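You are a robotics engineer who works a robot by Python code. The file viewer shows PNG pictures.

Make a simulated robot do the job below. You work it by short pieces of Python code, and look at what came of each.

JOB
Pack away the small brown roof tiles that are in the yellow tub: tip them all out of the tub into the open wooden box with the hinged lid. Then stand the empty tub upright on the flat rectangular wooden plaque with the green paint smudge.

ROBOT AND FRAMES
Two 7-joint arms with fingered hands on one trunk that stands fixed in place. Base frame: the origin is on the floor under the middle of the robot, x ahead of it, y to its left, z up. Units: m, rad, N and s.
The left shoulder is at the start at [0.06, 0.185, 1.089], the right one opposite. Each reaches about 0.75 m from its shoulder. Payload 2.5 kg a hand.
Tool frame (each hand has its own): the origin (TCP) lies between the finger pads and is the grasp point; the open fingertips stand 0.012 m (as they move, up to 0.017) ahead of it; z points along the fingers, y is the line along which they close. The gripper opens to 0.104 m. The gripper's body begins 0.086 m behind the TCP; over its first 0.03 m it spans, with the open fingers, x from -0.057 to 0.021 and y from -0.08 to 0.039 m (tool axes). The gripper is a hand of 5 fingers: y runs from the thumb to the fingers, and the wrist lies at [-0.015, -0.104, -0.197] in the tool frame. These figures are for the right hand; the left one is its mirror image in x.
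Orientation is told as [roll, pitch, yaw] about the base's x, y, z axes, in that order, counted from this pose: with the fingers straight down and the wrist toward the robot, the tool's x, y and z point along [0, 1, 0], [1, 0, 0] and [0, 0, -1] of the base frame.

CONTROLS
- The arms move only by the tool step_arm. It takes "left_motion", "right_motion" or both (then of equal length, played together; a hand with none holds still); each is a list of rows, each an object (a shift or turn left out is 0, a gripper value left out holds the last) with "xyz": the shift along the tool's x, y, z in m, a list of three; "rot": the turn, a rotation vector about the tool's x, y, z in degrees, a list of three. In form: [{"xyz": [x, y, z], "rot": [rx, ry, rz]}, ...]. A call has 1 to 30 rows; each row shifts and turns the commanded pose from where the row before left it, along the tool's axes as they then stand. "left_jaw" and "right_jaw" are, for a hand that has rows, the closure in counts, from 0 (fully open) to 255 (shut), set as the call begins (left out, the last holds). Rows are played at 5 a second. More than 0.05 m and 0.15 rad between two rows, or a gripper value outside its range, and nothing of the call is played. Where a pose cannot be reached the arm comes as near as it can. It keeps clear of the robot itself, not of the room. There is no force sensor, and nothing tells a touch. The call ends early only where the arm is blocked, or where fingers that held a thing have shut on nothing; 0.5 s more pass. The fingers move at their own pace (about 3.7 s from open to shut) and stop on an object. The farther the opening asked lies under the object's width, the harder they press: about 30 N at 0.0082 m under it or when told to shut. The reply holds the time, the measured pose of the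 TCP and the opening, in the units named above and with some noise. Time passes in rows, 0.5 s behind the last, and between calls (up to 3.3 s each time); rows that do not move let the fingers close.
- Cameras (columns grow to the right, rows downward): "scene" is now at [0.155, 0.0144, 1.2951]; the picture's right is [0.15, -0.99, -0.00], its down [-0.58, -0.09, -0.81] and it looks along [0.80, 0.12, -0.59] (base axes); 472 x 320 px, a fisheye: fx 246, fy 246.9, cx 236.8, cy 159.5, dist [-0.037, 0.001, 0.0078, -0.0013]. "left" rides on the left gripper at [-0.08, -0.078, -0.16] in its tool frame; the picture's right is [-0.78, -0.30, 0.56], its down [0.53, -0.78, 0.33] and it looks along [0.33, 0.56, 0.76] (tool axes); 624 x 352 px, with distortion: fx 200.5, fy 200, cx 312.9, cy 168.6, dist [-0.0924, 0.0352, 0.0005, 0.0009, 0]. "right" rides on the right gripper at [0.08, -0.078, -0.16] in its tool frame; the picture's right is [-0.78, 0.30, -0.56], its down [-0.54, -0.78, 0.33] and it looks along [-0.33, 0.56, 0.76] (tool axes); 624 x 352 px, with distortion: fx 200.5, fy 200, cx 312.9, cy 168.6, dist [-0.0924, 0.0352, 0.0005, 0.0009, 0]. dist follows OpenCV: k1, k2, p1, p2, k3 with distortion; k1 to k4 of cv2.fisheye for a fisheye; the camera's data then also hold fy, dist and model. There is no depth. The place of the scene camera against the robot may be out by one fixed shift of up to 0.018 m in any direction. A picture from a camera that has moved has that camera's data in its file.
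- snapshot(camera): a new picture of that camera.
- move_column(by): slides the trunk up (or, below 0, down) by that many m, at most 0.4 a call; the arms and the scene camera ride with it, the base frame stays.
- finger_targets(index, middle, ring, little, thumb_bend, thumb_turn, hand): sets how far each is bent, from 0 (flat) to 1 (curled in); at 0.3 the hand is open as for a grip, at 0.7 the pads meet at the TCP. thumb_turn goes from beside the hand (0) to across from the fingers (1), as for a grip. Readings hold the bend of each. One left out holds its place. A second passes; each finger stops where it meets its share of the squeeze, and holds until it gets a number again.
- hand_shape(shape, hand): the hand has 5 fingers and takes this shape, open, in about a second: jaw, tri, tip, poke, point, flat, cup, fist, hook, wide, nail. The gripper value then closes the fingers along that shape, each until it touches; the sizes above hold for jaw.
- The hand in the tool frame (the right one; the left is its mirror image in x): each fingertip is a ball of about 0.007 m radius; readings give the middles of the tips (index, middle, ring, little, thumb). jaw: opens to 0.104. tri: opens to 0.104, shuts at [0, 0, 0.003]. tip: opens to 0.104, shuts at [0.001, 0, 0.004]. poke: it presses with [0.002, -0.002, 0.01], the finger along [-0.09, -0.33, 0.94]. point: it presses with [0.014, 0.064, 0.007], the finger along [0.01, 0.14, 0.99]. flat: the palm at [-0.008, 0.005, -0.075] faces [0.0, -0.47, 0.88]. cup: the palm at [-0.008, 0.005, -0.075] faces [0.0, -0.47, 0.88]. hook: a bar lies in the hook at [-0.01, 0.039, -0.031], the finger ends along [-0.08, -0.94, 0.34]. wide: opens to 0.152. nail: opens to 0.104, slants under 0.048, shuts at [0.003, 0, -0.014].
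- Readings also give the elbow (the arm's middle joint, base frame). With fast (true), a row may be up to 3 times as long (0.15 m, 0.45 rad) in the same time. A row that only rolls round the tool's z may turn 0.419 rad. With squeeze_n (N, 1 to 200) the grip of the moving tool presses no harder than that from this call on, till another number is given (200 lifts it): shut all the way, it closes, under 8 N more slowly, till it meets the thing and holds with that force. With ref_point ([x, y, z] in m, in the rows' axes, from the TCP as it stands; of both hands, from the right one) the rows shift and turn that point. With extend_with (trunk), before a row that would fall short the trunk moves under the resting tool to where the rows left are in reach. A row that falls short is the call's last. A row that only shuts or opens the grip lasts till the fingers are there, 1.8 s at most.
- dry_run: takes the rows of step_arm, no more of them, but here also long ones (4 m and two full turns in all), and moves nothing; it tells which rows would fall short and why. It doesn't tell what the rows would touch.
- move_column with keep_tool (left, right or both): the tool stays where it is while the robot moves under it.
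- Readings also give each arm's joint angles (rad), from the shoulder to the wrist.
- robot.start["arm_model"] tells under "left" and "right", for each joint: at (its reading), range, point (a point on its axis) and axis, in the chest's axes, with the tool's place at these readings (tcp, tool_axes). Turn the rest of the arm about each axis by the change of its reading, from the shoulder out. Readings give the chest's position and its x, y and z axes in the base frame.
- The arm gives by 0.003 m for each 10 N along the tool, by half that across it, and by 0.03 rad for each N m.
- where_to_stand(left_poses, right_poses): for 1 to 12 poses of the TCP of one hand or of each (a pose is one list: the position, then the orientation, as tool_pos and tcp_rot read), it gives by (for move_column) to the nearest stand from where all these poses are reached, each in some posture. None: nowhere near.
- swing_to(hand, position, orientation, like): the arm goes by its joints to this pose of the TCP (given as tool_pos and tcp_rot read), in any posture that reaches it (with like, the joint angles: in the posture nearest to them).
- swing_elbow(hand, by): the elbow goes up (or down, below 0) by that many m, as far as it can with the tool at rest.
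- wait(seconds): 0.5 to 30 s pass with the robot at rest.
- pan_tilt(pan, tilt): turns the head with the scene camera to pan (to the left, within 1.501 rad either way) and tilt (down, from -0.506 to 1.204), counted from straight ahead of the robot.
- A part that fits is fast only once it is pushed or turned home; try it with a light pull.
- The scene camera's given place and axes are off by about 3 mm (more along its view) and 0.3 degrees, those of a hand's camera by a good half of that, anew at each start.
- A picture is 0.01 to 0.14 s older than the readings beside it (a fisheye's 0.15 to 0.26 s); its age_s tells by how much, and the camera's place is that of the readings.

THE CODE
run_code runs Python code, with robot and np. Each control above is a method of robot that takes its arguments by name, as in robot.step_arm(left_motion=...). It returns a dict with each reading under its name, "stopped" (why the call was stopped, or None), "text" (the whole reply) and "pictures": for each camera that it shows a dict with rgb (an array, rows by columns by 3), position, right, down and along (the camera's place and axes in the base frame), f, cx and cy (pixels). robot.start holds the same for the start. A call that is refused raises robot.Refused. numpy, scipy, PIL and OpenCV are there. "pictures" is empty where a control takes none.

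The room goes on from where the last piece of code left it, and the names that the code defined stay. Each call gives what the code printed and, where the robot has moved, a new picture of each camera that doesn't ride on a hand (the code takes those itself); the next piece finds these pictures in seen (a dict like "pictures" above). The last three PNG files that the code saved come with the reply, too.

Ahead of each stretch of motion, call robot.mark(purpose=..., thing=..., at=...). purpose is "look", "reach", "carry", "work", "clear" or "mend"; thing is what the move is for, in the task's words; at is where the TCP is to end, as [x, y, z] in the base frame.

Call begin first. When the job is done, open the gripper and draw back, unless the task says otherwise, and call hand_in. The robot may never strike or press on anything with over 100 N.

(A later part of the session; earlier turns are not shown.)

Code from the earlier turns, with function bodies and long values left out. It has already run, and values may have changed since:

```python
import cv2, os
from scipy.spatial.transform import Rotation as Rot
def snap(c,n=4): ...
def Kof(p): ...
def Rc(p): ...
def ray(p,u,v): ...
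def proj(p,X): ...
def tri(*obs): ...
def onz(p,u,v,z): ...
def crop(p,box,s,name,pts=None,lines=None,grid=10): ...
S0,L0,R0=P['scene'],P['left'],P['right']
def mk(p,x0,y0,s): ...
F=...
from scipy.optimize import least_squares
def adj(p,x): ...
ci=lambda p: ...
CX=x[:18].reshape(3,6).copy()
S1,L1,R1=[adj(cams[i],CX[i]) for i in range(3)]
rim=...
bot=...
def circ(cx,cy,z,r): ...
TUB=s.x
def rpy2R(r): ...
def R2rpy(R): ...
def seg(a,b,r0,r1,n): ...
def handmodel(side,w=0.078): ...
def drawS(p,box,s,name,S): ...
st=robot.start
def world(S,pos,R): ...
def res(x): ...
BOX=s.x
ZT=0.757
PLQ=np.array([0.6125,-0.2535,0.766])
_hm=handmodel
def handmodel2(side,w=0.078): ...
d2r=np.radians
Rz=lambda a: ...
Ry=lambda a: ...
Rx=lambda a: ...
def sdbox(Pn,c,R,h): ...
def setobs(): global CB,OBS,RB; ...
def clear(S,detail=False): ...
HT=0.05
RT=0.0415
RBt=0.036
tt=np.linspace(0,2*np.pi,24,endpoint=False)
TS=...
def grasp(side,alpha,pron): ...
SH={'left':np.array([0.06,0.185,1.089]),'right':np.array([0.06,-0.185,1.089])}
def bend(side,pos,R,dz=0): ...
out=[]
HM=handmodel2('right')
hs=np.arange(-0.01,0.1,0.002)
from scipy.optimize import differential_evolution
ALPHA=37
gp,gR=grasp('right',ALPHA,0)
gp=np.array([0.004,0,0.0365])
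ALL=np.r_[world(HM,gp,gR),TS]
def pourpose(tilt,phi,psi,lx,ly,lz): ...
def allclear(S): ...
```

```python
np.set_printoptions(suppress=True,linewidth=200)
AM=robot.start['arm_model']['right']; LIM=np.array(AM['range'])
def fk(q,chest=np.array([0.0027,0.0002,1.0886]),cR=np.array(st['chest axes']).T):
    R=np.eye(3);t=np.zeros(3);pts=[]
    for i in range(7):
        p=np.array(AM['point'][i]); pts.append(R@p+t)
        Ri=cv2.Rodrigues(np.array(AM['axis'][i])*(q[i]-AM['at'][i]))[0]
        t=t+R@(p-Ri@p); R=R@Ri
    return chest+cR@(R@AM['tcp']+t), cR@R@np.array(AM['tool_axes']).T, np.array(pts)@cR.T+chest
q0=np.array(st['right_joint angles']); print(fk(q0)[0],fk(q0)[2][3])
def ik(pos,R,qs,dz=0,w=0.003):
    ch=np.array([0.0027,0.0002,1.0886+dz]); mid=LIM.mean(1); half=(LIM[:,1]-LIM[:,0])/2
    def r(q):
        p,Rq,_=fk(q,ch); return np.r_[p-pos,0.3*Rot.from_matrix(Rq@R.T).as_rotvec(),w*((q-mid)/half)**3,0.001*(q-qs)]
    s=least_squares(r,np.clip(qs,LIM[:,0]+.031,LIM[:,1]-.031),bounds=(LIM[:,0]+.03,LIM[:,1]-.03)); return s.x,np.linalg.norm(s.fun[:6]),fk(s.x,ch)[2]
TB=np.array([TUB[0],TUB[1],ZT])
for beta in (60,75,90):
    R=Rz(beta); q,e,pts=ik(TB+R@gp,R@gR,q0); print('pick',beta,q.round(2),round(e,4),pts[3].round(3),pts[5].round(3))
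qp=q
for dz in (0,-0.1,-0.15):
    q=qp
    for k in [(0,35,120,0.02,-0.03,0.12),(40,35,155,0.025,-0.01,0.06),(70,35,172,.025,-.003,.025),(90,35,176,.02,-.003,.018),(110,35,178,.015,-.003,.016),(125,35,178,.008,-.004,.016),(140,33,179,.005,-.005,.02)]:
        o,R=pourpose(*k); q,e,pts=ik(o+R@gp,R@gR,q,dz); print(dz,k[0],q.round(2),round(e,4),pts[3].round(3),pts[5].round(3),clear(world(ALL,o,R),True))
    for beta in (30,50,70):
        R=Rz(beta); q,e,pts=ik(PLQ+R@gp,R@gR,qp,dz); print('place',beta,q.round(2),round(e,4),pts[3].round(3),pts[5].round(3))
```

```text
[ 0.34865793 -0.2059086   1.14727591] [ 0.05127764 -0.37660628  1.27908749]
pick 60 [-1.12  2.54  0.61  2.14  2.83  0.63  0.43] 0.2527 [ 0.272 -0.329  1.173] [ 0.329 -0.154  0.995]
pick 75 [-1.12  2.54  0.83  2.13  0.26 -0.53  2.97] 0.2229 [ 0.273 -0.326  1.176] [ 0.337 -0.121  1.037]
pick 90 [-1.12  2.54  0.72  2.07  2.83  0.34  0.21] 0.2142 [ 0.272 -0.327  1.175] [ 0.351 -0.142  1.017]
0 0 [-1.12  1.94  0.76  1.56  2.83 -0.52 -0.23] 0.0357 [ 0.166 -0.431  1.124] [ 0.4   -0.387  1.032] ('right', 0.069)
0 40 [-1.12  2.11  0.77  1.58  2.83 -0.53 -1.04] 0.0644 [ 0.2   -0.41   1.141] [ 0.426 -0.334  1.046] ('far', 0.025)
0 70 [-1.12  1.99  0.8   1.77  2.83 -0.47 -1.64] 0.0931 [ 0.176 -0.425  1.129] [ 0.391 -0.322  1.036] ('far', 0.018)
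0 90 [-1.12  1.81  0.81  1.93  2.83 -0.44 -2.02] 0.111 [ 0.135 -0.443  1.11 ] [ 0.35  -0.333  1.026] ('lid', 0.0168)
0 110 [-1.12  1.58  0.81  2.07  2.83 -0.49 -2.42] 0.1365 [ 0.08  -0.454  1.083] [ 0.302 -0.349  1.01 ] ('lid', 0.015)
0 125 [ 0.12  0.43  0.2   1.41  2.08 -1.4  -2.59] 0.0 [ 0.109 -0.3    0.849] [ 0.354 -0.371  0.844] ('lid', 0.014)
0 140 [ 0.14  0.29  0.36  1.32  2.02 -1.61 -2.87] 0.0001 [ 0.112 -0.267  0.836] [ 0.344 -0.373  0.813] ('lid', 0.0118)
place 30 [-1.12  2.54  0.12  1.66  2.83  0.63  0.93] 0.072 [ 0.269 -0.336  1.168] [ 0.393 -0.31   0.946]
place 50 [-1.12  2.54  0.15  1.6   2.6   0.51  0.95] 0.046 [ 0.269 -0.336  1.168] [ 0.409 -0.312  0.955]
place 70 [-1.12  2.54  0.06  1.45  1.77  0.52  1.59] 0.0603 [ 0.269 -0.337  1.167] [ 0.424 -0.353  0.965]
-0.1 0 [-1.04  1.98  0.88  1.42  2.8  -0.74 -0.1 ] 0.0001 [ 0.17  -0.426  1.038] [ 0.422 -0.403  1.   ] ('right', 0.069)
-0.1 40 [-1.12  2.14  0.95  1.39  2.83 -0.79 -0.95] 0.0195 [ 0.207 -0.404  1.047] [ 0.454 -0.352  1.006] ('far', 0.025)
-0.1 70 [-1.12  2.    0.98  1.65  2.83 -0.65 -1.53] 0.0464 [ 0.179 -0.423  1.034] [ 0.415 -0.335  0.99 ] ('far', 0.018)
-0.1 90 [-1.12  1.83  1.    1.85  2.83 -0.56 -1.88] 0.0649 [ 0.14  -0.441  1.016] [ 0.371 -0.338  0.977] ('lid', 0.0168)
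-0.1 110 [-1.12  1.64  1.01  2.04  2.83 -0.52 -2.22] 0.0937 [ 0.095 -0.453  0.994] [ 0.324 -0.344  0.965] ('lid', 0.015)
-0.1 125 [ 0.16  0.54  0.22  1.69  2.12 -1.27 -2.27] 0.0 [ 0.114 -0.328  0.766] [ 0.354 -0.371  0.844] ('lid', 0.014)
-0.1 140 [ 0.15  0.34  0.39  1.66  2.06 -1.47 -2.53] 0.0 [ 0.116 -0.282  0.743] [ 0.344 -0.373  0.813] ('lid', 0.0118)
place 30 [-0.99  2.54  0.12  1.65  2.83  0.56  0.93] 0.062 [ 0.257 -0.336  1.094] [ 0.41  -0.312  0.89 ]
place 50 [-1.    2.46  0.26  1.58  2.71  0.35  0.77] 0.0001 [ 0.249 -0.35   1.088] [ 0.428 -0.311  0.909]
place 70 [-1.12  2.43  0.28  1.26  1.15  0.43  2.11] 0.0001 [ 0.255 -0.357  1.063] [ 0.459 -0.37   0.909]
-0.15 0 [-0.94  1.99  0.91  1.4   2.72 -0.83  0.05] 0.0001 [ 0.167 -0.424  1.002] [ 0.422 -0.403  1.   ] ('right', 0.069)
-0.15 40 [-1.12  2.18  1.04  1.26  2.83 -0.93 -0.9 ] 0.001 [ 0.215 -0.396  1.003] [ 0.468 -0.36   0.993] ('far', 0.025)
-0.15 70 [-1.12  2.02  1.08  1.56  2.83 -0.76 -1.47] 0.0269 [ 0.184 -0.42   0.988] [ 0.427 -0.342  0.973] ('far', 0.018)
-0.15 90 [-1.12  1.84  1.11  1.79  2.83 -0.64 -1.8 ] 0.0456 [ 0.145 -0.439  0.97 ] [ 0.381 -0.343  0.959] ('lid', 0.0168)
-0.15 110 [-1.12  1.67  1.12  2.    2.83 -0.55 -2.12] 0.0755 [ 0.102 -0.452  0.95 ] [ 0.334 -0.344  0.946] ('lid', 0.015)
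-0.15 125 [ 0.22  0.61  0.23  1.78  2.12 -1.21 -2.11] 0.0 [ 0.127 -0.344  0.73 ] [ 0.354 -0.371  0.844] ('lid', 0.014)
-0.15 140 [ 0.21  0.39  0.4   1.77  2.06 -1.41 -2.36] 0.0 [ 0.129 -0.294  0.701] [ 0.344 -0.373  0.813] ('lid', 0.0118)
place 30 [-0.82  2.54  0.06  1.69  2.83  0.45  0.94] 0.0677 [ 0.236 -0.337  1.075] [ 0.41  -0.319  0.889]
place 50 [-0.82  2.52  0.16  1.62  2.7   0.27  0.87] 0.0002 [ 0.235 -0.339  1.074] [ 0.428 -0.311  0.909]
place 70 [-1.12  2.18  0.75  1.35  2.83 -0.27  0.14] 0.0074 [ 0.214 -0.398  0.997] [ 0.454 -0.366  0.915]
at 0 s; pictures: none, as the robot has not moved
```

```python
keysP=[(0,35,135,0.02,-0.03,0.12),(20,35,146,0.025,-0.02,0.09),(40,35,158,0.025,-0.01,0.06),(70,35,172,.025,-.003,.025),(90,35,176,.02,-.003,.018),(110,35,178,.015,-.003,.016),(125,35,178,.008,-.004,.016),(140,33,179,.005,-.005,.02)]
for dz in (0,-0.1):
  for q in (np.array([0.14,0.29,0.36,1.32,2.02,-1.61,-2.87]),np.array([0.14,0.29,0.36,1.32,2.02-np.pi,1.61,-2.87+np.pi])):
    for k in keysP[::-1]:
        o,R=pourpose(*k); q,e,pts=ik(o+R@gp,R@gR,q,dz); print(dz,k[0],q.round(2),round(e,4),pts[3].round(3),pts[5].round(3))
    qq=q
    for beta in (90,75,60):
        R=Rz(beta); q,e,pts=ik(TB+R@gp,R@gR,q,0); print('pick',beta,q.round(2),round(e,4),pts[3].round(3),pts[5].round(3))
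    q=qq
    for beta in (90,70,50,30):
        R=Rz(beta); q,e,pts=ik(PLQ+R@gp,R@gR,q,dz); print('place',beta,q.round(2),round(e,4),pts[3].round(3),pts[5].round(3))
    print()
```

```text
0 140 [ 0.14  0.28  0.38  1.32  2.01 -1.62 -2.87] 0.0001 [ 0.114 -0.265  0.836] [ 0.344 -0.373  0.813]
0 125 [ 0.15  0.34  0.31  1.41  1.97 -1.49 -2.55] 0.0 [ 0.115 -0.28   0.842] [ 0.354 -0.371  0.844]
0 110 [ 0.22  0.43  0.2   1.44  1.91 -1.38 -2.23] 0.0 [ 0.131 -0.301  0.855] [ 0.376 -0.367  0.879]
0 90 [ 0.35  0.54  0.02  1.41  1.83 -1.29 -1.8 ] 0.0 [ 0.158 -0.325  0.879] [ 0.408 -0.36   0.92 ]
0 70 [ 0.56  0.62 -0.18  1.29  1.77 -1.28 -1.41] 0.0 [ 0.193 -0.338  0.91 ] [ 0.445 -0.353  0.952]
0 40 [ 0.8   0.68 -0.39  1.13  1.73 -1.31 -0.82] 0.0 [ 0.226 -0.348  0.952] [ 0.479 -0.362  0.992]
0 20 [ 0.9   0.72 -0.47  1.01  1.78 -1.34 -0.47] 0.0 [ 0.234 -0.355  0.972] [ 0.486 -0.385  1.004]
0 0 [ 0.89  0.76 -0.45  0.96  1.85 -1.39 -0.15] 0.0 [ 0.227 -0.364  0.975] [ 0.477 -0.414  1.   ]
pick 90 [ 0.64 -0.04 -0.91  1.28  0.37 -0.65  1.27] 0.0 [ 0.231 -0.159  0.88 ] [0.398 0.033 0.9  ]
pick 75 [ 0.64 -0.06 -1.07  1.36 -0.1  -0.82  1.87] 0.0 [ 0.227 -0.152  0.879] [0.359 0.066 0.9  ]
pick 60 [ 0.64 -0.16 -1.16  1.31 -0.36 -1.07  2.21] 0.0 [ 0.223 -0.124  0.882] [0.331 0.107 0.9  ]
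place 90 [ 1.1   0.47 -0.27  0.17  1.59 -1.15 -0.52] 0.0077 [ 0.285 -0.302  0.996] [ 0.5   -0.411  0.912]
place 70 [ 0.61  0.55 -0.16  1.04  1.31 -0.82  0.24] 0.0 [ 0.208 -0.323  0.909] [ 0.459 -0.371  0.909]
place 50 [ 0.41  0.41 -0.03  1.39  0.61 -0.75  0.91] 0.0 [ 0.176 -0.291  0.869] [ 0.428 -0.311  0.909]
place 30 [ 0.36  0.25 -0.05  1.53 -0.06 -0.85  1.5 ] 0.0 [ 0.171 -0.25   0.851] [ 0.42  -0.244  0.909]

0 140 [ 0.08  0.56  0.02  1.32 -0.75  1.38  0.09] 0.0 [ 0.097 -0.327  0.862] [ 0.344 -0.373  0.814]
0 125 [ 0.12  0.74 -0.18  1.41 -0.62  1.16  0.32] 0.0 [ 0.103 -0.363  0.89 ] [ 0.354 -0.371  0.844]
0 110 [ 0.26  0.86 -0.37  1.44 -0.61  1.02  0.62] 0.0 [ 0.124 -0.385  0.919] [ 0.376 -0.367  0.879]
0 90 [ 0.52  0.94 -0.61  1.41 -0.7   0.92  1.08] 0.0 [ 0.157 -0.396  0.95 ] [ 0.408 -0.36   0.92 ]
0 70 [ 0.81  0.93 -0.88  1.29 -0.78  0.94  1.53] 0.0 [ 0.194 -0.392  0.979] [ 0.445 -0.353  0.952]
0 40 [ 1.16  0.92 -1.24  1.13 -0.76  0.98  2.14] 0.0 [ 0.226 -0.388  1.023] [ 0.478 -0.362  0.992]
0 20 [ 1.34  0.92 -1.5   1.01 -0.58  1.03  2.44] 0.0 [ 0.234 -0.387  1.049] [ 0.486 -0.385  1.004]
0 0 [ 1.44  0.95 -1.72  0.96 -0.35  1.07  2.69] 0.0 [ 0.23  -0.393  1.063] [ 0.477 -0.414  1.   ]
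pick 90 [ 1.    0.11 -1.48  1.28  0.3  -0.51  1.98] 0.0 [ 0.288 -0.193  0.944] [0.398 0.034 0.9  ]
pick 75 [ 0.74 -0.01 -1.2   1.36 -0.07 -0.83  2.02] 0.0 [ 0.246 -0.163  0.893] [0.359 0.066 0.9  ]
pick 60 [ 0.66 -0.15 -1.18  1.31 -0.35 -1.07  2.23] 0.0 [ 0.227 -0.126  0.884] [0.331 0.107 0.9  ]
place 90 [ 1.18  0.53 -1.47  0.17 -0.35  1.07  2.56] 0.0076 [ 0.285 -0.303  0.998] [ 0.5   -0.411  0.912]
place 70 [ 1.34  0.88 -1.94  1.04  0.24  0.29  2.48] 0.0001 [ 0.239 -0.381  1.039] [ 0.459 -0.37   0.909]
place 50 [ 0.87  0.94 -1.18  1.39  0.41 -0.36  2.06] 0.0 [ 0.197 -0.392  0.982] [ 0.428 -0.311  0.909]
place 30 [ 0.47  0.6  -0.51  1.53 -0.01 -0.86  2.01] 0.0 [ 0.179 -0.329  0.893] [ 0.42  -0.244  0.909]

-0.1 140 [ 0.16  0.33  0.41  1.66  2.04 -1.49 -2.52] 0.0 [ 0.118 -0.279  0.742] [ 0.344 -0.373  0.813]
-0.1 125 [ 0.2   0.42  0.33  1.69  1.99 -1.39 -2.2 ] 0.0 [ 0.126 -0.301  0.753] [ 0.354 -0.371  0.844]
-0.1 110 [ 0.3   0.54  0.2   1.67  1.92 -1.32 -1.89] 0.0 [ 0.146 -0.326  0.775] [ 0.376 -0.367  0.879]
-0.1 90 [ 0.49  0.67 -0.    1.59  1.86 -1.28 -1.49] 0.0 [ 0.177 -0.352  0.811] [ 0.408 -0.36   0.92 ]
-0.1 70 [ 0.74  0.73 -0.25  1.43  1.82 -1.3  -1.14] 0.0 [ 0.211 -0.361  0.85 ] [ 0.445 -0.353  0.952]
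-0.1 40 [ 1.03  0.77 -0.51  1.21  1.81 -1.36 -0.6 ] 0.0 [ 0.24  -0.366  0.9  ] [ 0.479 -0.362  0.992]
-0.1 20 [ 1.14  0.8  -0.61  1.07  1.87 -1.41 -0.27] 0.0 [ 0.244 -0.371  0.922] [ 0.486 -0.385  1.004]
-0.1 0 [ 1.13  0.85 -0.6   1.03  1.94 -1.44  0.06] 0.0 [ 0.235 -0.38   0.924] [ 0.477 -0.414  1.   ]
pick 90 [ 0.67 -0.02 -0.96  1.28  0.37 -0.64  1.33] 0.0 [ 0.236 -0.164  0.884] [0.398 0.033 0.9  ]
pick 75 [ 0.65 -0.05 -1.08  1.36 -0.1  -0.82  1.89] 0.0 [ 0.229 -0.153  0.88 ] [0.359 0.066 0.9  ]
pick 60 [ 0.64 -0.16 -1.16  1.31 -0.36 -1.07  2.21] 0.0 [ 0.223 -0.124  0.882] [0.331 0.107 0.9  ]
place 90 [ 1.09  0.64 -0.48  0.64  1.7  -1.19 -0.09] 0.0 [ 0.265 -0.337  0.901] [ 0.508 -0.416  0.909]
place 70 [ 0.75  0.78 -0.4   1.26  1.35 -0.86  0.6 ] 0.0 [ 0.208 -0.368  0.857] [ 0.459 -0.371  0.909]
place 50 [ 0.57  0.68 -0.25  1.58  0.67 -0.92  1.27] 0.0 [ 0.192 -0.35   0.82 ] [ 0.428 -0.311  0.909]
place 30 [ 0.53  0.45 -0.2   1.72  0.09 -1.17  1.62] 0.0 [ 0.201 -0.299  0.788] [ 0.42  -0.244  0.909]

-0.1 140 [ 0.07  0.6   0.17  1.66 -0.8   1.24  0.45] 0.0 [ 0.094 -0.34   0.769] [ 0.344 -0.373  0.814]
-0.1 125 [ 0.12  0.8   0.    1.69 -0.72  1.05  0.68] 0.0 [ 0.102 -0.379  0.805] [ 0.354 -0.371  0.844]
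-0.1 110 [ 0.3   0.96 -0.21  1.67 -0.71  0.95  0.97] 0.0 [ 0.126 -0.403  0.843] [ 0.376 -0.367  0.879]
-0.1 90 [ 0.64  1.03 -0.52  1.59 -0.8   0.93  1.42] 0.0 [ 0.16  -0.411  0.881] [ 0.408 -0.36   0.92 ]
-0.1 70 [ 1.    1.01 -0.86  1.43 -0.86  0.99  1.82] 0.0 [ 0.197 -0.406  0.916] [ 0.445 -0.353  0.952]
-0.1 40 [ 1.42  0.97 -1.31  1.21 -0.78  1.07  2.36] 0.0 [ 0.226 -0.397  0.969] [ 0.478 -0.362  0.992]
-0.1 20 [ 1.64  0.96 -1.63  1.07 -0.58  1.11  2.64] 0.0 [ 0.23  -0.394  0.999] [ 0.486 -0.385  1.004]
-0.1 0 [ 1.76  0.99 -1.86  1.03 -0.37  1.14  2.89] 0.0 [ 0.222 -0.4    1.013] [ 0.477 -0.414  1.   ]
pick 90 [ 1.03  0.11 -1.53  1.28  0.29 -0.5   2.05] 0.0 [ 0.292 -0.194  0.951] [0.398 0.034 0.9  ]
pick 75 [ 0.74 -0.01 -1.21  1.36 -0.07 -0.83  2.04] 0.0 [ 0.247 -0.164  0.895] [0.359 0.066 0.9  ]
pick 60 [ 0.66 -0.15 -1.18  1.31 -0.35 -1.07  2.23] 0.0 [ 0.227 -0.126  0.884] [0.331 0.107 0.9  ]
place 90 [ 1.48  0.77 -1.82  0.64 -0.23  0.93  2.79] 0.0 [ 0.265 -0.359  0.965] [ 0.508 -0.416  0.909]
place 70 [ 1.85  0.93 -2.38  1.26  0.25  0.26  2.7 ] 0.0001 [ 0.23  -0.392  1.022] [ 0.459 -0.37   0.909]
place 50 [ 1.36  1.09 -1.57  1.58  0.67 -0.48  2.08] 0.0 [ 0.199 -0.414  0.959] [ 0.428 -0.311  0.909]
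place 30 [ 0.87  0.88 -0.89  1.72  0.28 -1.07  2.2 ] 0.0 [ 0.207 -0.384  0.88 ] [ 0.42  -0.244  0.909]
at 0 s; pictures: none, as the robot has not moved
```

```python
from scipy.spatial.transform import Slerp
def rows_from(p0,Ra,poses):
    rows=[]
    for p,R in poses:
        rows.append({'xyz':[float(v) for v in Ra.T@(p-p0)],'rot':[float(v) for v in np.degrees(Rot.from_matrix(Ra.T@R).as_rotvec())]}); p0,Ra=p,R
    return rows
def cur(r): return np.array(r['right_tool_pos']),rpy2R(r['right_tcp_rot'])
BETA=80
Rg=Rz(BETA)@gR; pg=TB+Rz(BETA)@gp
pre=pg-Rg[:,2]*0.10+[0,0,0.02]
print(pg,pre,R2rpy(Rg))
r=robot.dry_run(right_motion=rows_from(*cur(st),[(pre,Rg),(pg,Rg)])); print(r['text'])
qpre,e,pts=ik(pre,Rg,np.array([0.9,0.2,-1.2,1.5,0.3,-0.8,1.7])); print(qpre.round(2),e,pts[3],pts[5])
LH=world(handmodel2('left',.104),np.array(st['left_tool_pos']),rpy2R(st['left_tcp_rot']))
HO=handmodel2('right',.104)
def ssd(A,B): return (np.linalg.norm(A[:,None,:3]-B[None,:,:3],axis=2)-A[:,None,3]-B[None,:,3]).min()
for t in np.linspace(0,1,11):
    p,R,pts=fk(q0+(qpre-q0)*t); S=world(HO,p,R); print(round(t,1),p.round(3),pts[3].round(2),round(ssd(S,LH),3),clear(S,True))
```

```text
[0.50284289 0.19999324 0.7935    ] [0.48897473 0.121343   0.8736815 ] [ 0.9250245   0.         -0.17453293]
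right hand would fall short: row 1, 2 (row 1: joint 1, 2 at its end (1 is at the shoulder); short by 0.116 m and 0.244 rad; another posture of the arm reaches the last pose; with extend_with the robot looks for a place from which the rows are in reach)
right fingertips at the last pose, as now bent (base frame): [[0.559, 0.197, 0.796], [0.558, 0.187, 0.781], [0.556, 0.174, 0.77], [0.55, 0.151, 0.77], [0.443, 0.213, 0.791]]
[ 0.76  0.28 -1.02  1.81  0.28 -1.    1.74] 8.924536054797908e-06 [ 0.24853831 -0.24312068  0.90412378] [ 0.35728764 -0.02453357  0.98037923]
0.0 [ 0.349 -0.206  1.147] [ 0.05 -0.38  1.28] 0.21 ('lid', 0.2715)
0.1 [ 0.38  -0.264  1.134] [ 0.05 -0.41  1.23] 0.25 ('lid', 0.2874)
0.2 [ 0.407 -0.31   1.101] [ 0.05 -0.44  1.18] 0.293 ('lid', 0.2742)
0.3 [ 0.432 -0.336  1.052] [ 0.07 -0.45  1.13] 0.328 ('lid', 0.2506)
0.4 [ 0.458 -0.336  0.994] [ 0.09 -0.45  1.08] 0.348 ('table', 0.2119)
0.5 [ 0.484 -0.309  0.937] [ 0.11 -0.44  1.03] 0.352 ('table', 0.1497)
0.6 [ 0.506 -0.255  0.889] [ 0.14 -0.42  0.98] 0.338 ('table', 0.0977)
0.7 [ 0.523 -0.179  0.856] [ 0.17 -0.39  0.95] 0.308 ('lid', 0.0303)
0.8 [ 0.529 -0.086  0.842] [ 0.2  -0.35  0.92] 0.252 ('lid', -0.0049)
0.9 [0.519 0.017 0.848] [ 0.23 -0.3   0.91] 0.171 ('lid', 0.0018)
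1.0 [0.489 0.121 0.874] [ 0.25 -0.24  0.9 ] 0.103 ('table', 0.0851)
at 0 s; pictures: scene
```

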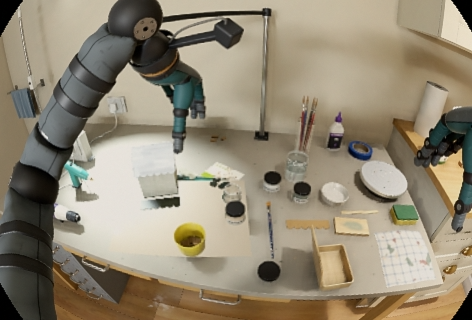

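```python
for via in (np.array([0.47,0.0,1.0]),np.array([0.475,0.04,0.99])):
    qv,e,pts=ik(via,Rg,np.array([0.9,0.6,-1.0,1.8,0.4,-1.0,1.7])); print(qv.round(2),e,pts[3],pts[5])
    for t in np.linspace(0,1,11):
        p,R,pts=fk(q0+(qv-q0)*t); S=world(HO,p,R); print(round(t,1),p.round(3),pts[3].round(2),round(ssd(S,LH),3),clear(S,True))
```

```text
[ 1.04  0.74 -0.87  2.16  0.83 -1.13  1.74] 2.6672411548920866e-05 [ 0.24604163 -0.35624241  0.99422479] [ 0.33833552 -0.14587615  1.10670001]
0.0 [ 0.349 -0.206  1.147] [ 0.05 -0.38  1.28] 0.21 ('lid', 0.2715)
0.1 [ 0.364 -0.249  1.138] [ 0.04 -0.41  1.24] 0.241 ('lid', 0.2873)
0.2 [ 0.379 -0.28   1.118] [ 0.04 -0.43  1.21] 0.272 ('lid', 0.2791)
0.3 [ 0.395 -0.296  1.092] [ 0.05 -0.44  1.17] 0.295 ('lid', 0.2606)
0.4 [ 0.414 -0.296  1.062] [ 0.06 -0.45  1.12] 0.306 ('lid', 0.2339)
0.5 [ 0.435 -0.279  1.034] [ 0.08 -0.45  1.09] 0.305 ('lid', 0.2)
0.6 [ 0.455 -0.245  1.011] [ 0.11 -0.45  1.05] 0.291 ('lid', 0.1621)
0.7 [ 0.472 -0.197  0.996] [ 0.14 -0.43  1.03] 0.263 ('lid', 0.1266)
0.8 [ 0.482 -0.138  0.989] [ 0.18 -0.41  1.01] 0.226 ('lid', 0.1061)
0.9 [ 0.482 -0.071  0.991] [ 0.21 -0.39  1.  ] 0.182 ('lid', 0.0821)
1.0 [0.47 0.   1.  ] [ 0.25 -0.36  0.99] 0.139 ('lid', 0.1)
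[ 1.04  0.59 -0.92  2.11  0.7  -1.18  1.78] 2.217305658449789e-05 [ 0.26689047 -0.32058999  0.98061103] [ 0.34332858 -0.10587311  1.0966992 ]
0.0 [ 0.349 -0.206  1.147] [ 0.05 -0.38  1.28] 0.21 ('lid', 0.2715)
0.1 [ 0.366 -0.253  1.137] [ 0.04 -0.41  1.24] 0.244 ('lid', 0.289)
0.2 [ 0.383 -0.287  1.114] [ 0.04 -0.43  1.2 ] 0.278 ('lid', 0.2783)
0.3 [ 0.401 -0.304  1.083] [ 0.05 -0.45  1.15] 0.302 ('lid', 0.2574)
0.4 [ 0.423 -0.302  1.049] [ 0.07 -0.45  1.11] 0.313 ('lid', 0.2268)
0.5 [ 0.446 -0.28   1.016] [ 0.1  -0.45  1.07] 0.31 ('lid', 0.188)
0.6 [ 0.468 -0.239  0.991] [ 0.13 -0.44  1.03] 0.29 ('lid', 0.145)
0.7 [ 0.486 -0.183  0.975] [ 0.16 -0.42  1.01] 0.257 ('lid', 0.1047)
0.8 [ 0.495 -0.114  0.971] [ 0.2  -0.39  0.99] 0.212 ('lid', 0.0811)
0.9 [ 0.493 -0.039  0.977] [ 0.23 -0.36  0.98] 0.161 ('lid', 0.0665)
1.0 [0.475 0.04  0.99 ] [ 0.27 -0.32  0.98] 0.117 ('lid', 0.1105)
at 0 s; pictures: none, as the robot has not moved
```

```python
via=np.array([0.47,0.01,1.0])
qv,e,pts=ik(via,Rg,np.array([0.9,0.6,-0.8,1.8,0.4,-1.0,1.6]))
robot.mark(purpose='reach',thing='yellow tub',at=[float(v) for v in pg])
r=robot.swing_to(hand='right',position=[float(v) for v in via],orientation=[float(v) for v in R2rpy(Rg)],like=[float(v) for v in qv]); print(r['text'])
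R2=snap('right'); crop(R2,(0,0,624,352),3,'a.png',grid=50,lines=[circ(*TUB[:4]),circ(TUB[0],TUB[1],TUB[4],TUB[5])])
```

```text
time: 4.0
left_tool_pos: [0.5072, 0.1533, 1.1072]
left_tcp_rot: [0.001, 0.001, 0.001]
left_width: 0.1034
left_shape: jaw
left_bend: [0.3, 0.3, 0.3, 0.3, 0.3, 0.97]
left_fingertips: [[-0.0066, 0.0574, 0.003], [0.0107, 0.0597, 0.0043], [0.0278, 0.0603, 0.0003], [0.0434, 0.0573, -0.0187], [0.0002, -0.0592, 0.0014]]
left_joint angles: [1.721, 0.602, -0.927, 1.564, 1.14, -1.883, 0.761]
left_elbow: [0.2883, 0.3258, 1.136]
right_tool_pos: [0.4709, 0.0103, 1.0004]
right_tcp_rot: [0.93, -0.001, -0.177]
right_width: 0.1037
right_shape: jaw
right_bend: [0.3, 0.3, 0.3, 0.3, 0.3, 0.97]
right_fingertips: [[0.0059, 0.0583, 0.0028], [-0.0106, 0.0586, 0.004], [-0.028, 0.0588, -0.0003], [-0.0427, 0.0566, -0.0181], [0.0005, -0.0595, 0.0022]]
right_joint angles: [1.234, 0.799, -1.105, 2.18, 0.808, -1.038, 1.909]
right_elbow: [0.2524, -0.3656, 1.0318]
trunk travel left (down, up): [-0.644, 0.206]
chest position: [0.0047, -0.0008, 1.0881]
chest axes: [[1.0, 0.0, -0.0041], [0.0, 1.0, -0.0001], [0.0041, 0.0001, 1.0]]
head pan, tilt: [0.147, 0.628]
at 4 s; pictures: scene, a.png
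```

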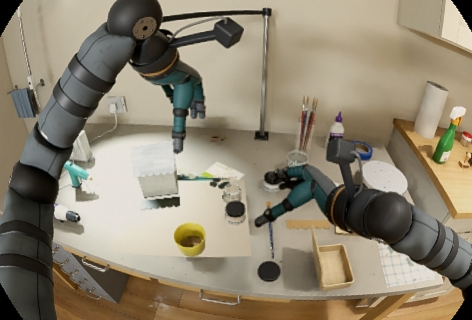

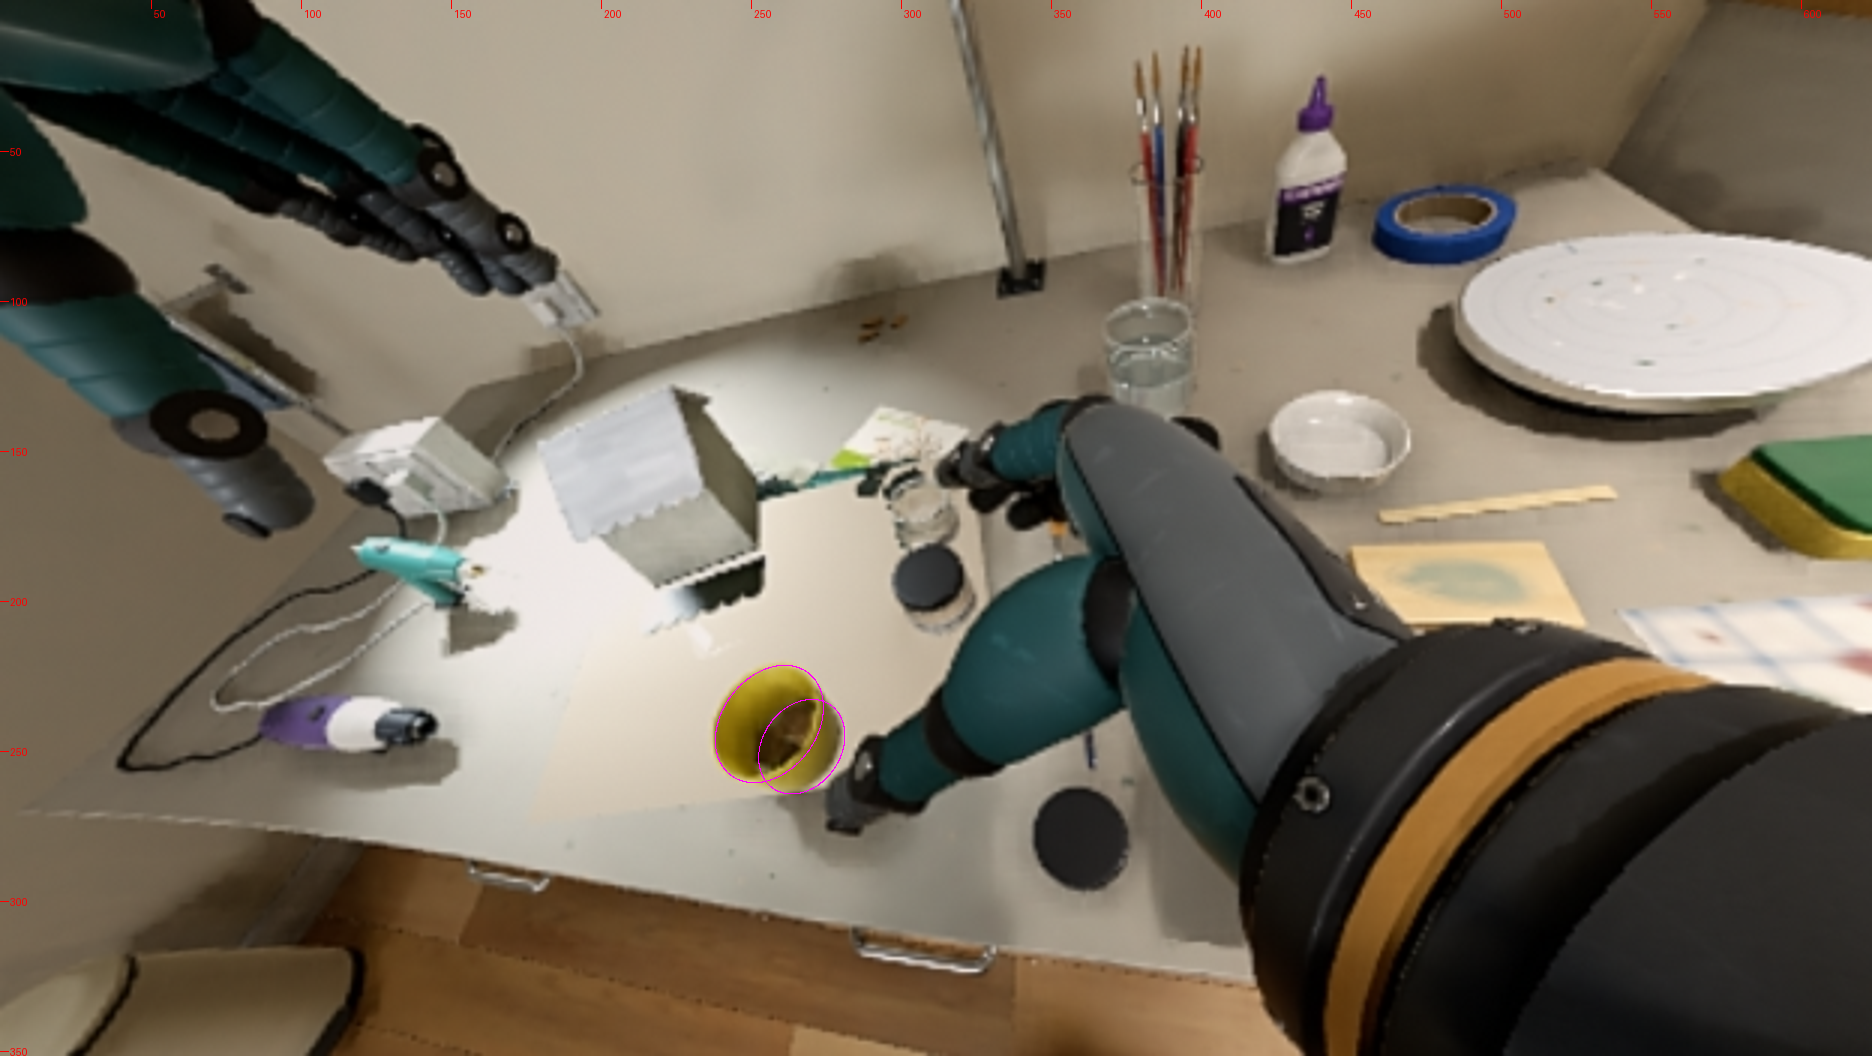

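```python
def tcp_of(o,R): return o+R@gp,R@gR
seq=[(pre,Rg),(pg,Rg),tcp_of(TB+[0,-0.02,0.07],Rz(82)),tcp_of(np.array([0.5,0.02,0.915]),Rz(95)),tcp_of(np.array([0.52,-0.13,0.915]),Rz(110))]+[tcp_of(*pourpose(*k)) for k in keysP[1:]]
seq+=[tcp_of(*pourpose(100,35,160,0.03,-0.03,0.06)),tcp_of(*pourpose(50,35,125,0.07,-0.05,0.08)),tcp_of(PLQ+[0,0,0.05],Rz(50)),tcp_of(PLQ,Rz(50))]
d=robot.dry_run(right_motion=rows_from(*cur(r),seq)); print(d['text'])
```

```text
every row is in reach
right fingertips at the last pose, as now bent (base frame): [[0.663, -0.284, 0.806], [0.658, -0.292, 0.792], [0.649, -0.302, 0.781], [0.632, -0.319, 0.78], [0.57, -0.212, 0.802]]
at 4 s; pictures: scene
```

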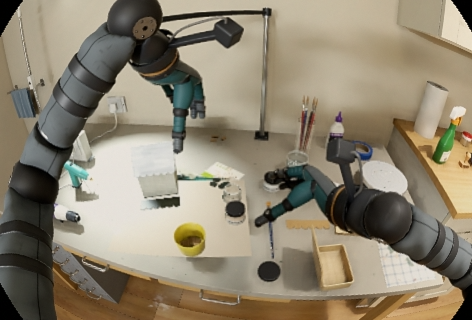

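```python
from scipy.interpolate import PchipInterpolator
from scipy.spatial.transform import RotationSpline
def path(start,wps,v=0.03,w=7.0,ease=True):
    P_=[start]+list(wps); s=[0]
    for (p0,Ra),(p1,Rb) in zip(P_,P_[1:]):
        s.append(s[-1]+max(np.linalg.norm(p1-p0)/v,np.degrees(Rot.from_matrix(Ra.T@Rb).magnitude())/w,1e-3))
    fp=PchipInterpolator(s,np.array([p for p,_ in P_])); fr=Slerp(s,Rot.from_matrix([R for _,R in P_]))
    n=int(np.ceil(s[-1]))+(1 if ease else 0); wt=np.ones(n)
    if ease and n>2: wt[0]=wt[-1]=0.5
    T=np.minimum(np.cumsum(wt)/wt.sum()*s[-1],s[-1])
    return [(fp(t),fr(t).as_matrix()) for t in T]
def show(r):
    print(r['stopped'],*['%s: %s'%(k,r[k]) for k in ('time','right_tool_pos','right_tcp_rot','right_width','right_bend','right_fingertips','right_joint angles','right_elbow','chest position')],sep='\n')
def go(poses,**kw):
    global r
    r=robot.step_arm(right_motion=rows_from(*cur(r),poses),**kw); show(r); return r
pre=pg-Rg[:,2]*0.055+[0,0,0.005]
go(path(cur(r),[(pg-Rg[:,2]*0.11+[0,0,0.025],Rg),(pre,Rg)]))
print(pre,R2rpy(Rg))
R3=snap('right'); crop(R3,(0,0,624,352),3,'a.png',grid=50)
crop(R3,(210,150,350,300),7,'b.png',lines=[circ(*TUB[:4]),circ(TUB[0],TUB[1],TUB[4],TUB[5])])
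L3=adj(snap('left'),CX[1]); crop(L3,(320,170,480,310),7,'c.png',lines=[circ(*TUB[:4])])
```

```text
None
time: 6.9
right_tool_pos: [0.4944, 0.1563, 0.8301]
right_tcp_rot: [0.92, 0.001, -0.174]
right_width: 0.1037
right_bend: [0.3, 0.3, 0.3, 0.3, 0.3, 0.97]
right_fingertips: [[0.0059, 0.0583, 0.0028], [-0.0106, 0.0586, 0.004], [-0.028, 0.0588, -0.0003], [-0.0427, 0.0566, -0.0181], [0.0005, -0.0595, 0.0022]]
right_joint angles: [0.915, 0.246, -1.337, 1.646, 0.157, -0.86, 2.07]
right_elbow: [0.2752, -0.2328, 0.9301]
chest position: [0.0039, 0.0019, 1.0896]
[0.4952154  0.15673561 0.83159983] [ 0.9250245   0.         -0.17453293]
at 7 s; pictures: scene, a.png, b.png, c.png
```

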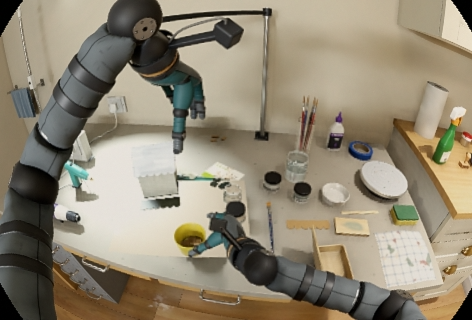

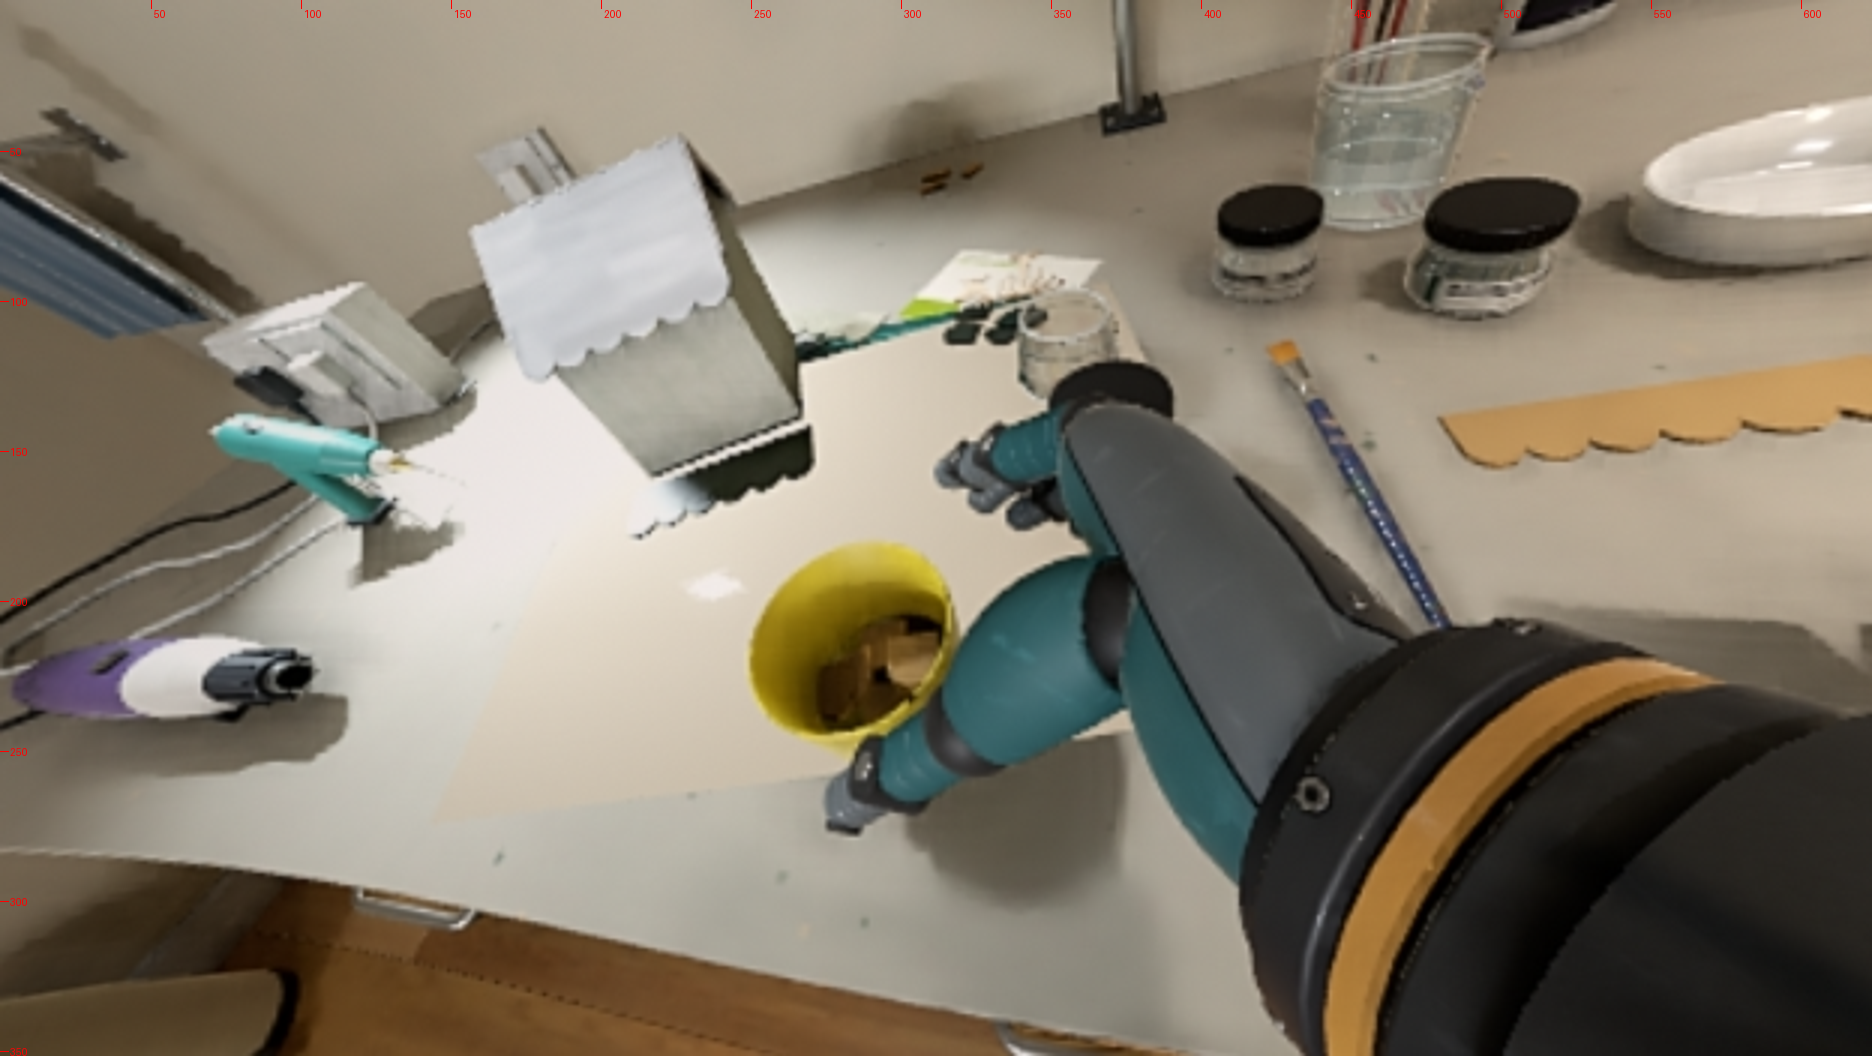

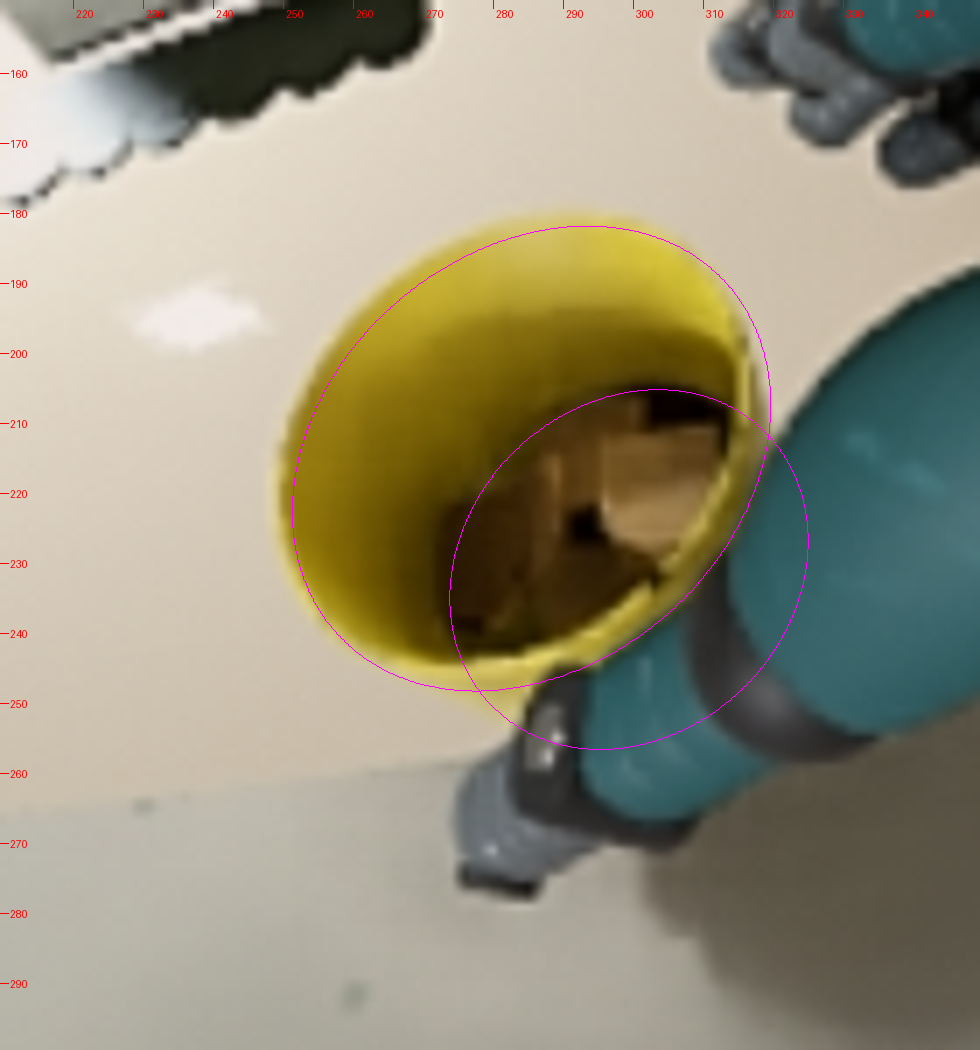

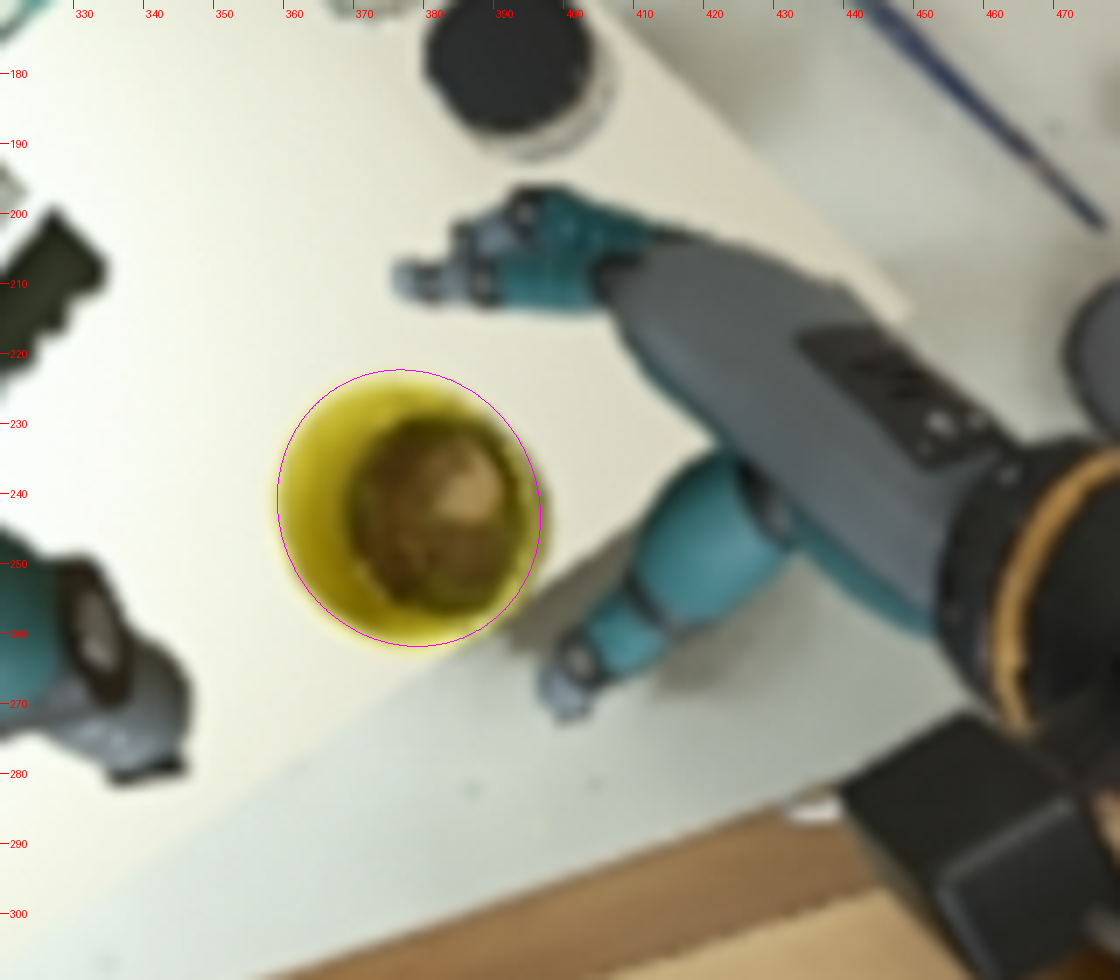

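```python
def adjc(p,x):
    R=Rc(p); return adj(p,np.r_[R@x[:3],R@x[3:6]])
def kind(p): return 0 if p['model']=='fisheye' else (1 if p is L0 or p is L1 else 2)
e2=mk(R2,0,0,3);e3=mk(R3,0,0,3);f3=mk(R3,210,150,7)
F2={k:list(v) for k,v in F.items() if k not in('boxFL','boxNL','lidN','paperFR','boxFR','boxNR')}
F2['brushtip']+=[e3(1283,351)];F2['stripFL']+=[e3(1440,416)];F2['jar2']+=[e3(1270,207)];F2['jar3']+=[e3(1502,204)]
F2['jar1']+=[e2(928,573)];F2['blacklid']+=[e2(1079,836)];F2['brushend']+=[e2(1093,768)]
F2['plFL']+=[e2(1350,547)];F2['plFR']+=[e2(1541,542)]
F2['s1']=[e2(773,876),e3(864,922),(L0,596/7+320-.5,784/7+170-.5)]
F2['s2']=[e2(733,852),e3(782,877),(L0,473/7+320-.5,790/7+170-.5)]
F2['paperNL']=[e2(530,821),e3(433,824)]
F2['pole']=[(S0,785/3-.5,407/3-.5),(L0,1018/3-.5,222/3-.5),(R0,795/3-.5,115/3-.5),e2(1021,277),e3(1132,112)]
F2['roofA']=[e2(672,387),e3(681,134)];F2['roofB']=[e2(537,442),e3(471,231)]
flat2=['brushtip','speck','stripFL','stripFR','paperNR','brushend','s1','s2','paperNL']
raw={id(S1):S0,id(L1):L0,id(R1):R0}
rim2=[(raw[id(p)],u,v) for p,u,v in rim]+[f3(*q) for q in [(275,490),(310,365),(400,265),(500,220),(590,211),(690,248),(745,340),(745,440),(700,540),(620,625),(520,668),(420,670),(320,610)]]
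bot2=[(raw[id(p)],u,v) for p,u,v in bot]
keys=list(F2)
def res(x):
    cache={}
    def C(p):
        if id(p) not in cache: cache[id(p)]=adjc(p,x[6*kind(p):6*kind(p)+6])
        return cache[id(p)]
    r=list(x[0:3]/0.01)+list(x[3:6]/0.005)
    for i in (1,2): r+=list(x[6*i:6*i+3]/0.002)+list(x[6*i+3:6*i+6]/0.004)
    T=x[19:24]; X=x[24:].reshape(-1,3)
    for k,Xk in zip(keys,X):
        for p,u,v in F2[k]: r+=list((proj(C(p),Xk)[0]-[u,v])/0.7)
        if k in flat2: r.append((Xk[2]-x[18]-(0.003 if 'brush' in k else 0.001 if 'strip' in k else 0))/0.001)
    for pts,z,rad in ((rim2,T[2],T[3]),(bot2,x[18]+.001,T[4])):
        for p,u,v in pts:
            q=onz(C(p),u,v,z); r.append((np.hypot(q[0]-T[0],q[1]-T[1])-rad)/(0.001 if p is R3 else 0.002))
    return np.array(r)
x0=np.r_[np.zeros(18),0.757,TUB[:4],TUB[5],np.concatenate([tri(*F2[k])[0] for k in keys])]
sol=least_squares(res,x0,loss='soft_l1',x_scale=0.01); x=sol.x
print(x[:18].reshape(3,6).round(4),'table',x[18].round(4),'tub',x[19:24].round(4),sol.cost)
print('sd',np.sqrt(np.diag(np.linalg.inv(sol.jac.T@sol.jac))[18:24]).round(4))
for k,v in zip(keys,x[24:].reshape(-1,3)): print(k,v.round(4))
CC=x[:18].reshape(3,6).copy(); X2=x.copy()
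```

```text
[[-0.0059 -0.0122 -0.0027  0.0028 -0.0019  0.0018]
 [ 0.0008 -0.0003  0.0003  0.0002  0.0028  0.0025]
 [ 0.0025 -0.0003 -0.0018 -0.001  -0.0035  0.0056]] table 0.7642 tub [0.5001 0.1936 0.8146 0.0409 0.0351] 15.884719218565603
sd [0.0026 0.002  0.0019 0.0028 0.0004 0.0013]
brushtip [0.6833 0.0043 0.7674]
brushend [ 0.4923 -0.0192  0.7671]
speck [ 0.4851 -0.0402  0.7641]
blacklid [ 0.4497 -0.012   0.7734]
jar1 [0.6141 0.0948 0.808 ]
jar2 [ 0.7609 -0.002   0.8089]
jar3 [ 0.721  -0.0959  0.8091]
stripFL [ 0.6262 -0.0503  0.7651]
stripFR [ 0.6354 -0.1809  0.7653]
plFL [ 0.6405 -0.1986  0.7736]
plNL [ 0.5819 -0.1932  0.778 ]
plFR [ 0.6344 -0.3056  0.7745]
plNR [ 0.5745 -0.2997  0.7781]
lidF [ 0.5152 -0.0955  0.8844]
paperNR [0.4953 0.0352 0.7641]
s1 [0.4118 0.1877 0.7642]
s2 [0.4222 0.2239 0.7642]
paperNL [0.4217 0.4248 0.7643]
pole [1.0866 0.052  0.7687]
roofA [0.7326 0.2999 0.9338]
roofB [0.693  0.4323 0.9325]
at 7 s; pictures: none, as the robot has not moved
```

```python
ZT=0.7642; TB=np.array([0.5001,0.1936,ZT]); RT=0.041
pg=TB+Rz(BETA)@gp; print(pg)
go(path(cur(r),[(pg,Rg)],v=0.016))
R4=adjc(snap('right'),CC[2]); crop(R4,(210,130,380,300),6,'b.png',lines=[circ(TB[0],TB[1],0.8146,RT),circ(TB[0],TB[1],ZT,0.0351)])
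L4=adjc(snap('left'),CC[1]); crop(L4,(320,170,480,310),7,'c.png')
S4=adjc(snap('scene'),CC[0]); crop(S4,(150,195,270,295),9,'a.png')
```

```text
[0.50079459 0.19753923 0.8007    ]
None
time: 8.2
right_tool_pos: [0.5006, 0.1986, 0.8011]
right_tcp_rot: [0.922, 0.001, -0.172]
right_width: 0.1037
right_bend: [0.3, 0.3, 0.3, 0.3, 0.3, 0.97]
right_fingertips: [[0.0059, 0.0583, 0.0028], [-0.0106, 0.0586, 0.004], [-0.028, 0.0588, -0.0003], [-0.0427, 0.0566, -0.0181], [0.0005, -0.0595, 0.0022]]
right_joint angles: [0.867, 0.077, -1.342, 1.414, 0.068, -0.778, 2.08]
right_elbow: [0.2674, -0.1854, 0.917]
chest position: [0.0039, 0.0024, 1.0896]
at 8 s; pictures: scene, b.png, c.png, a.png
```

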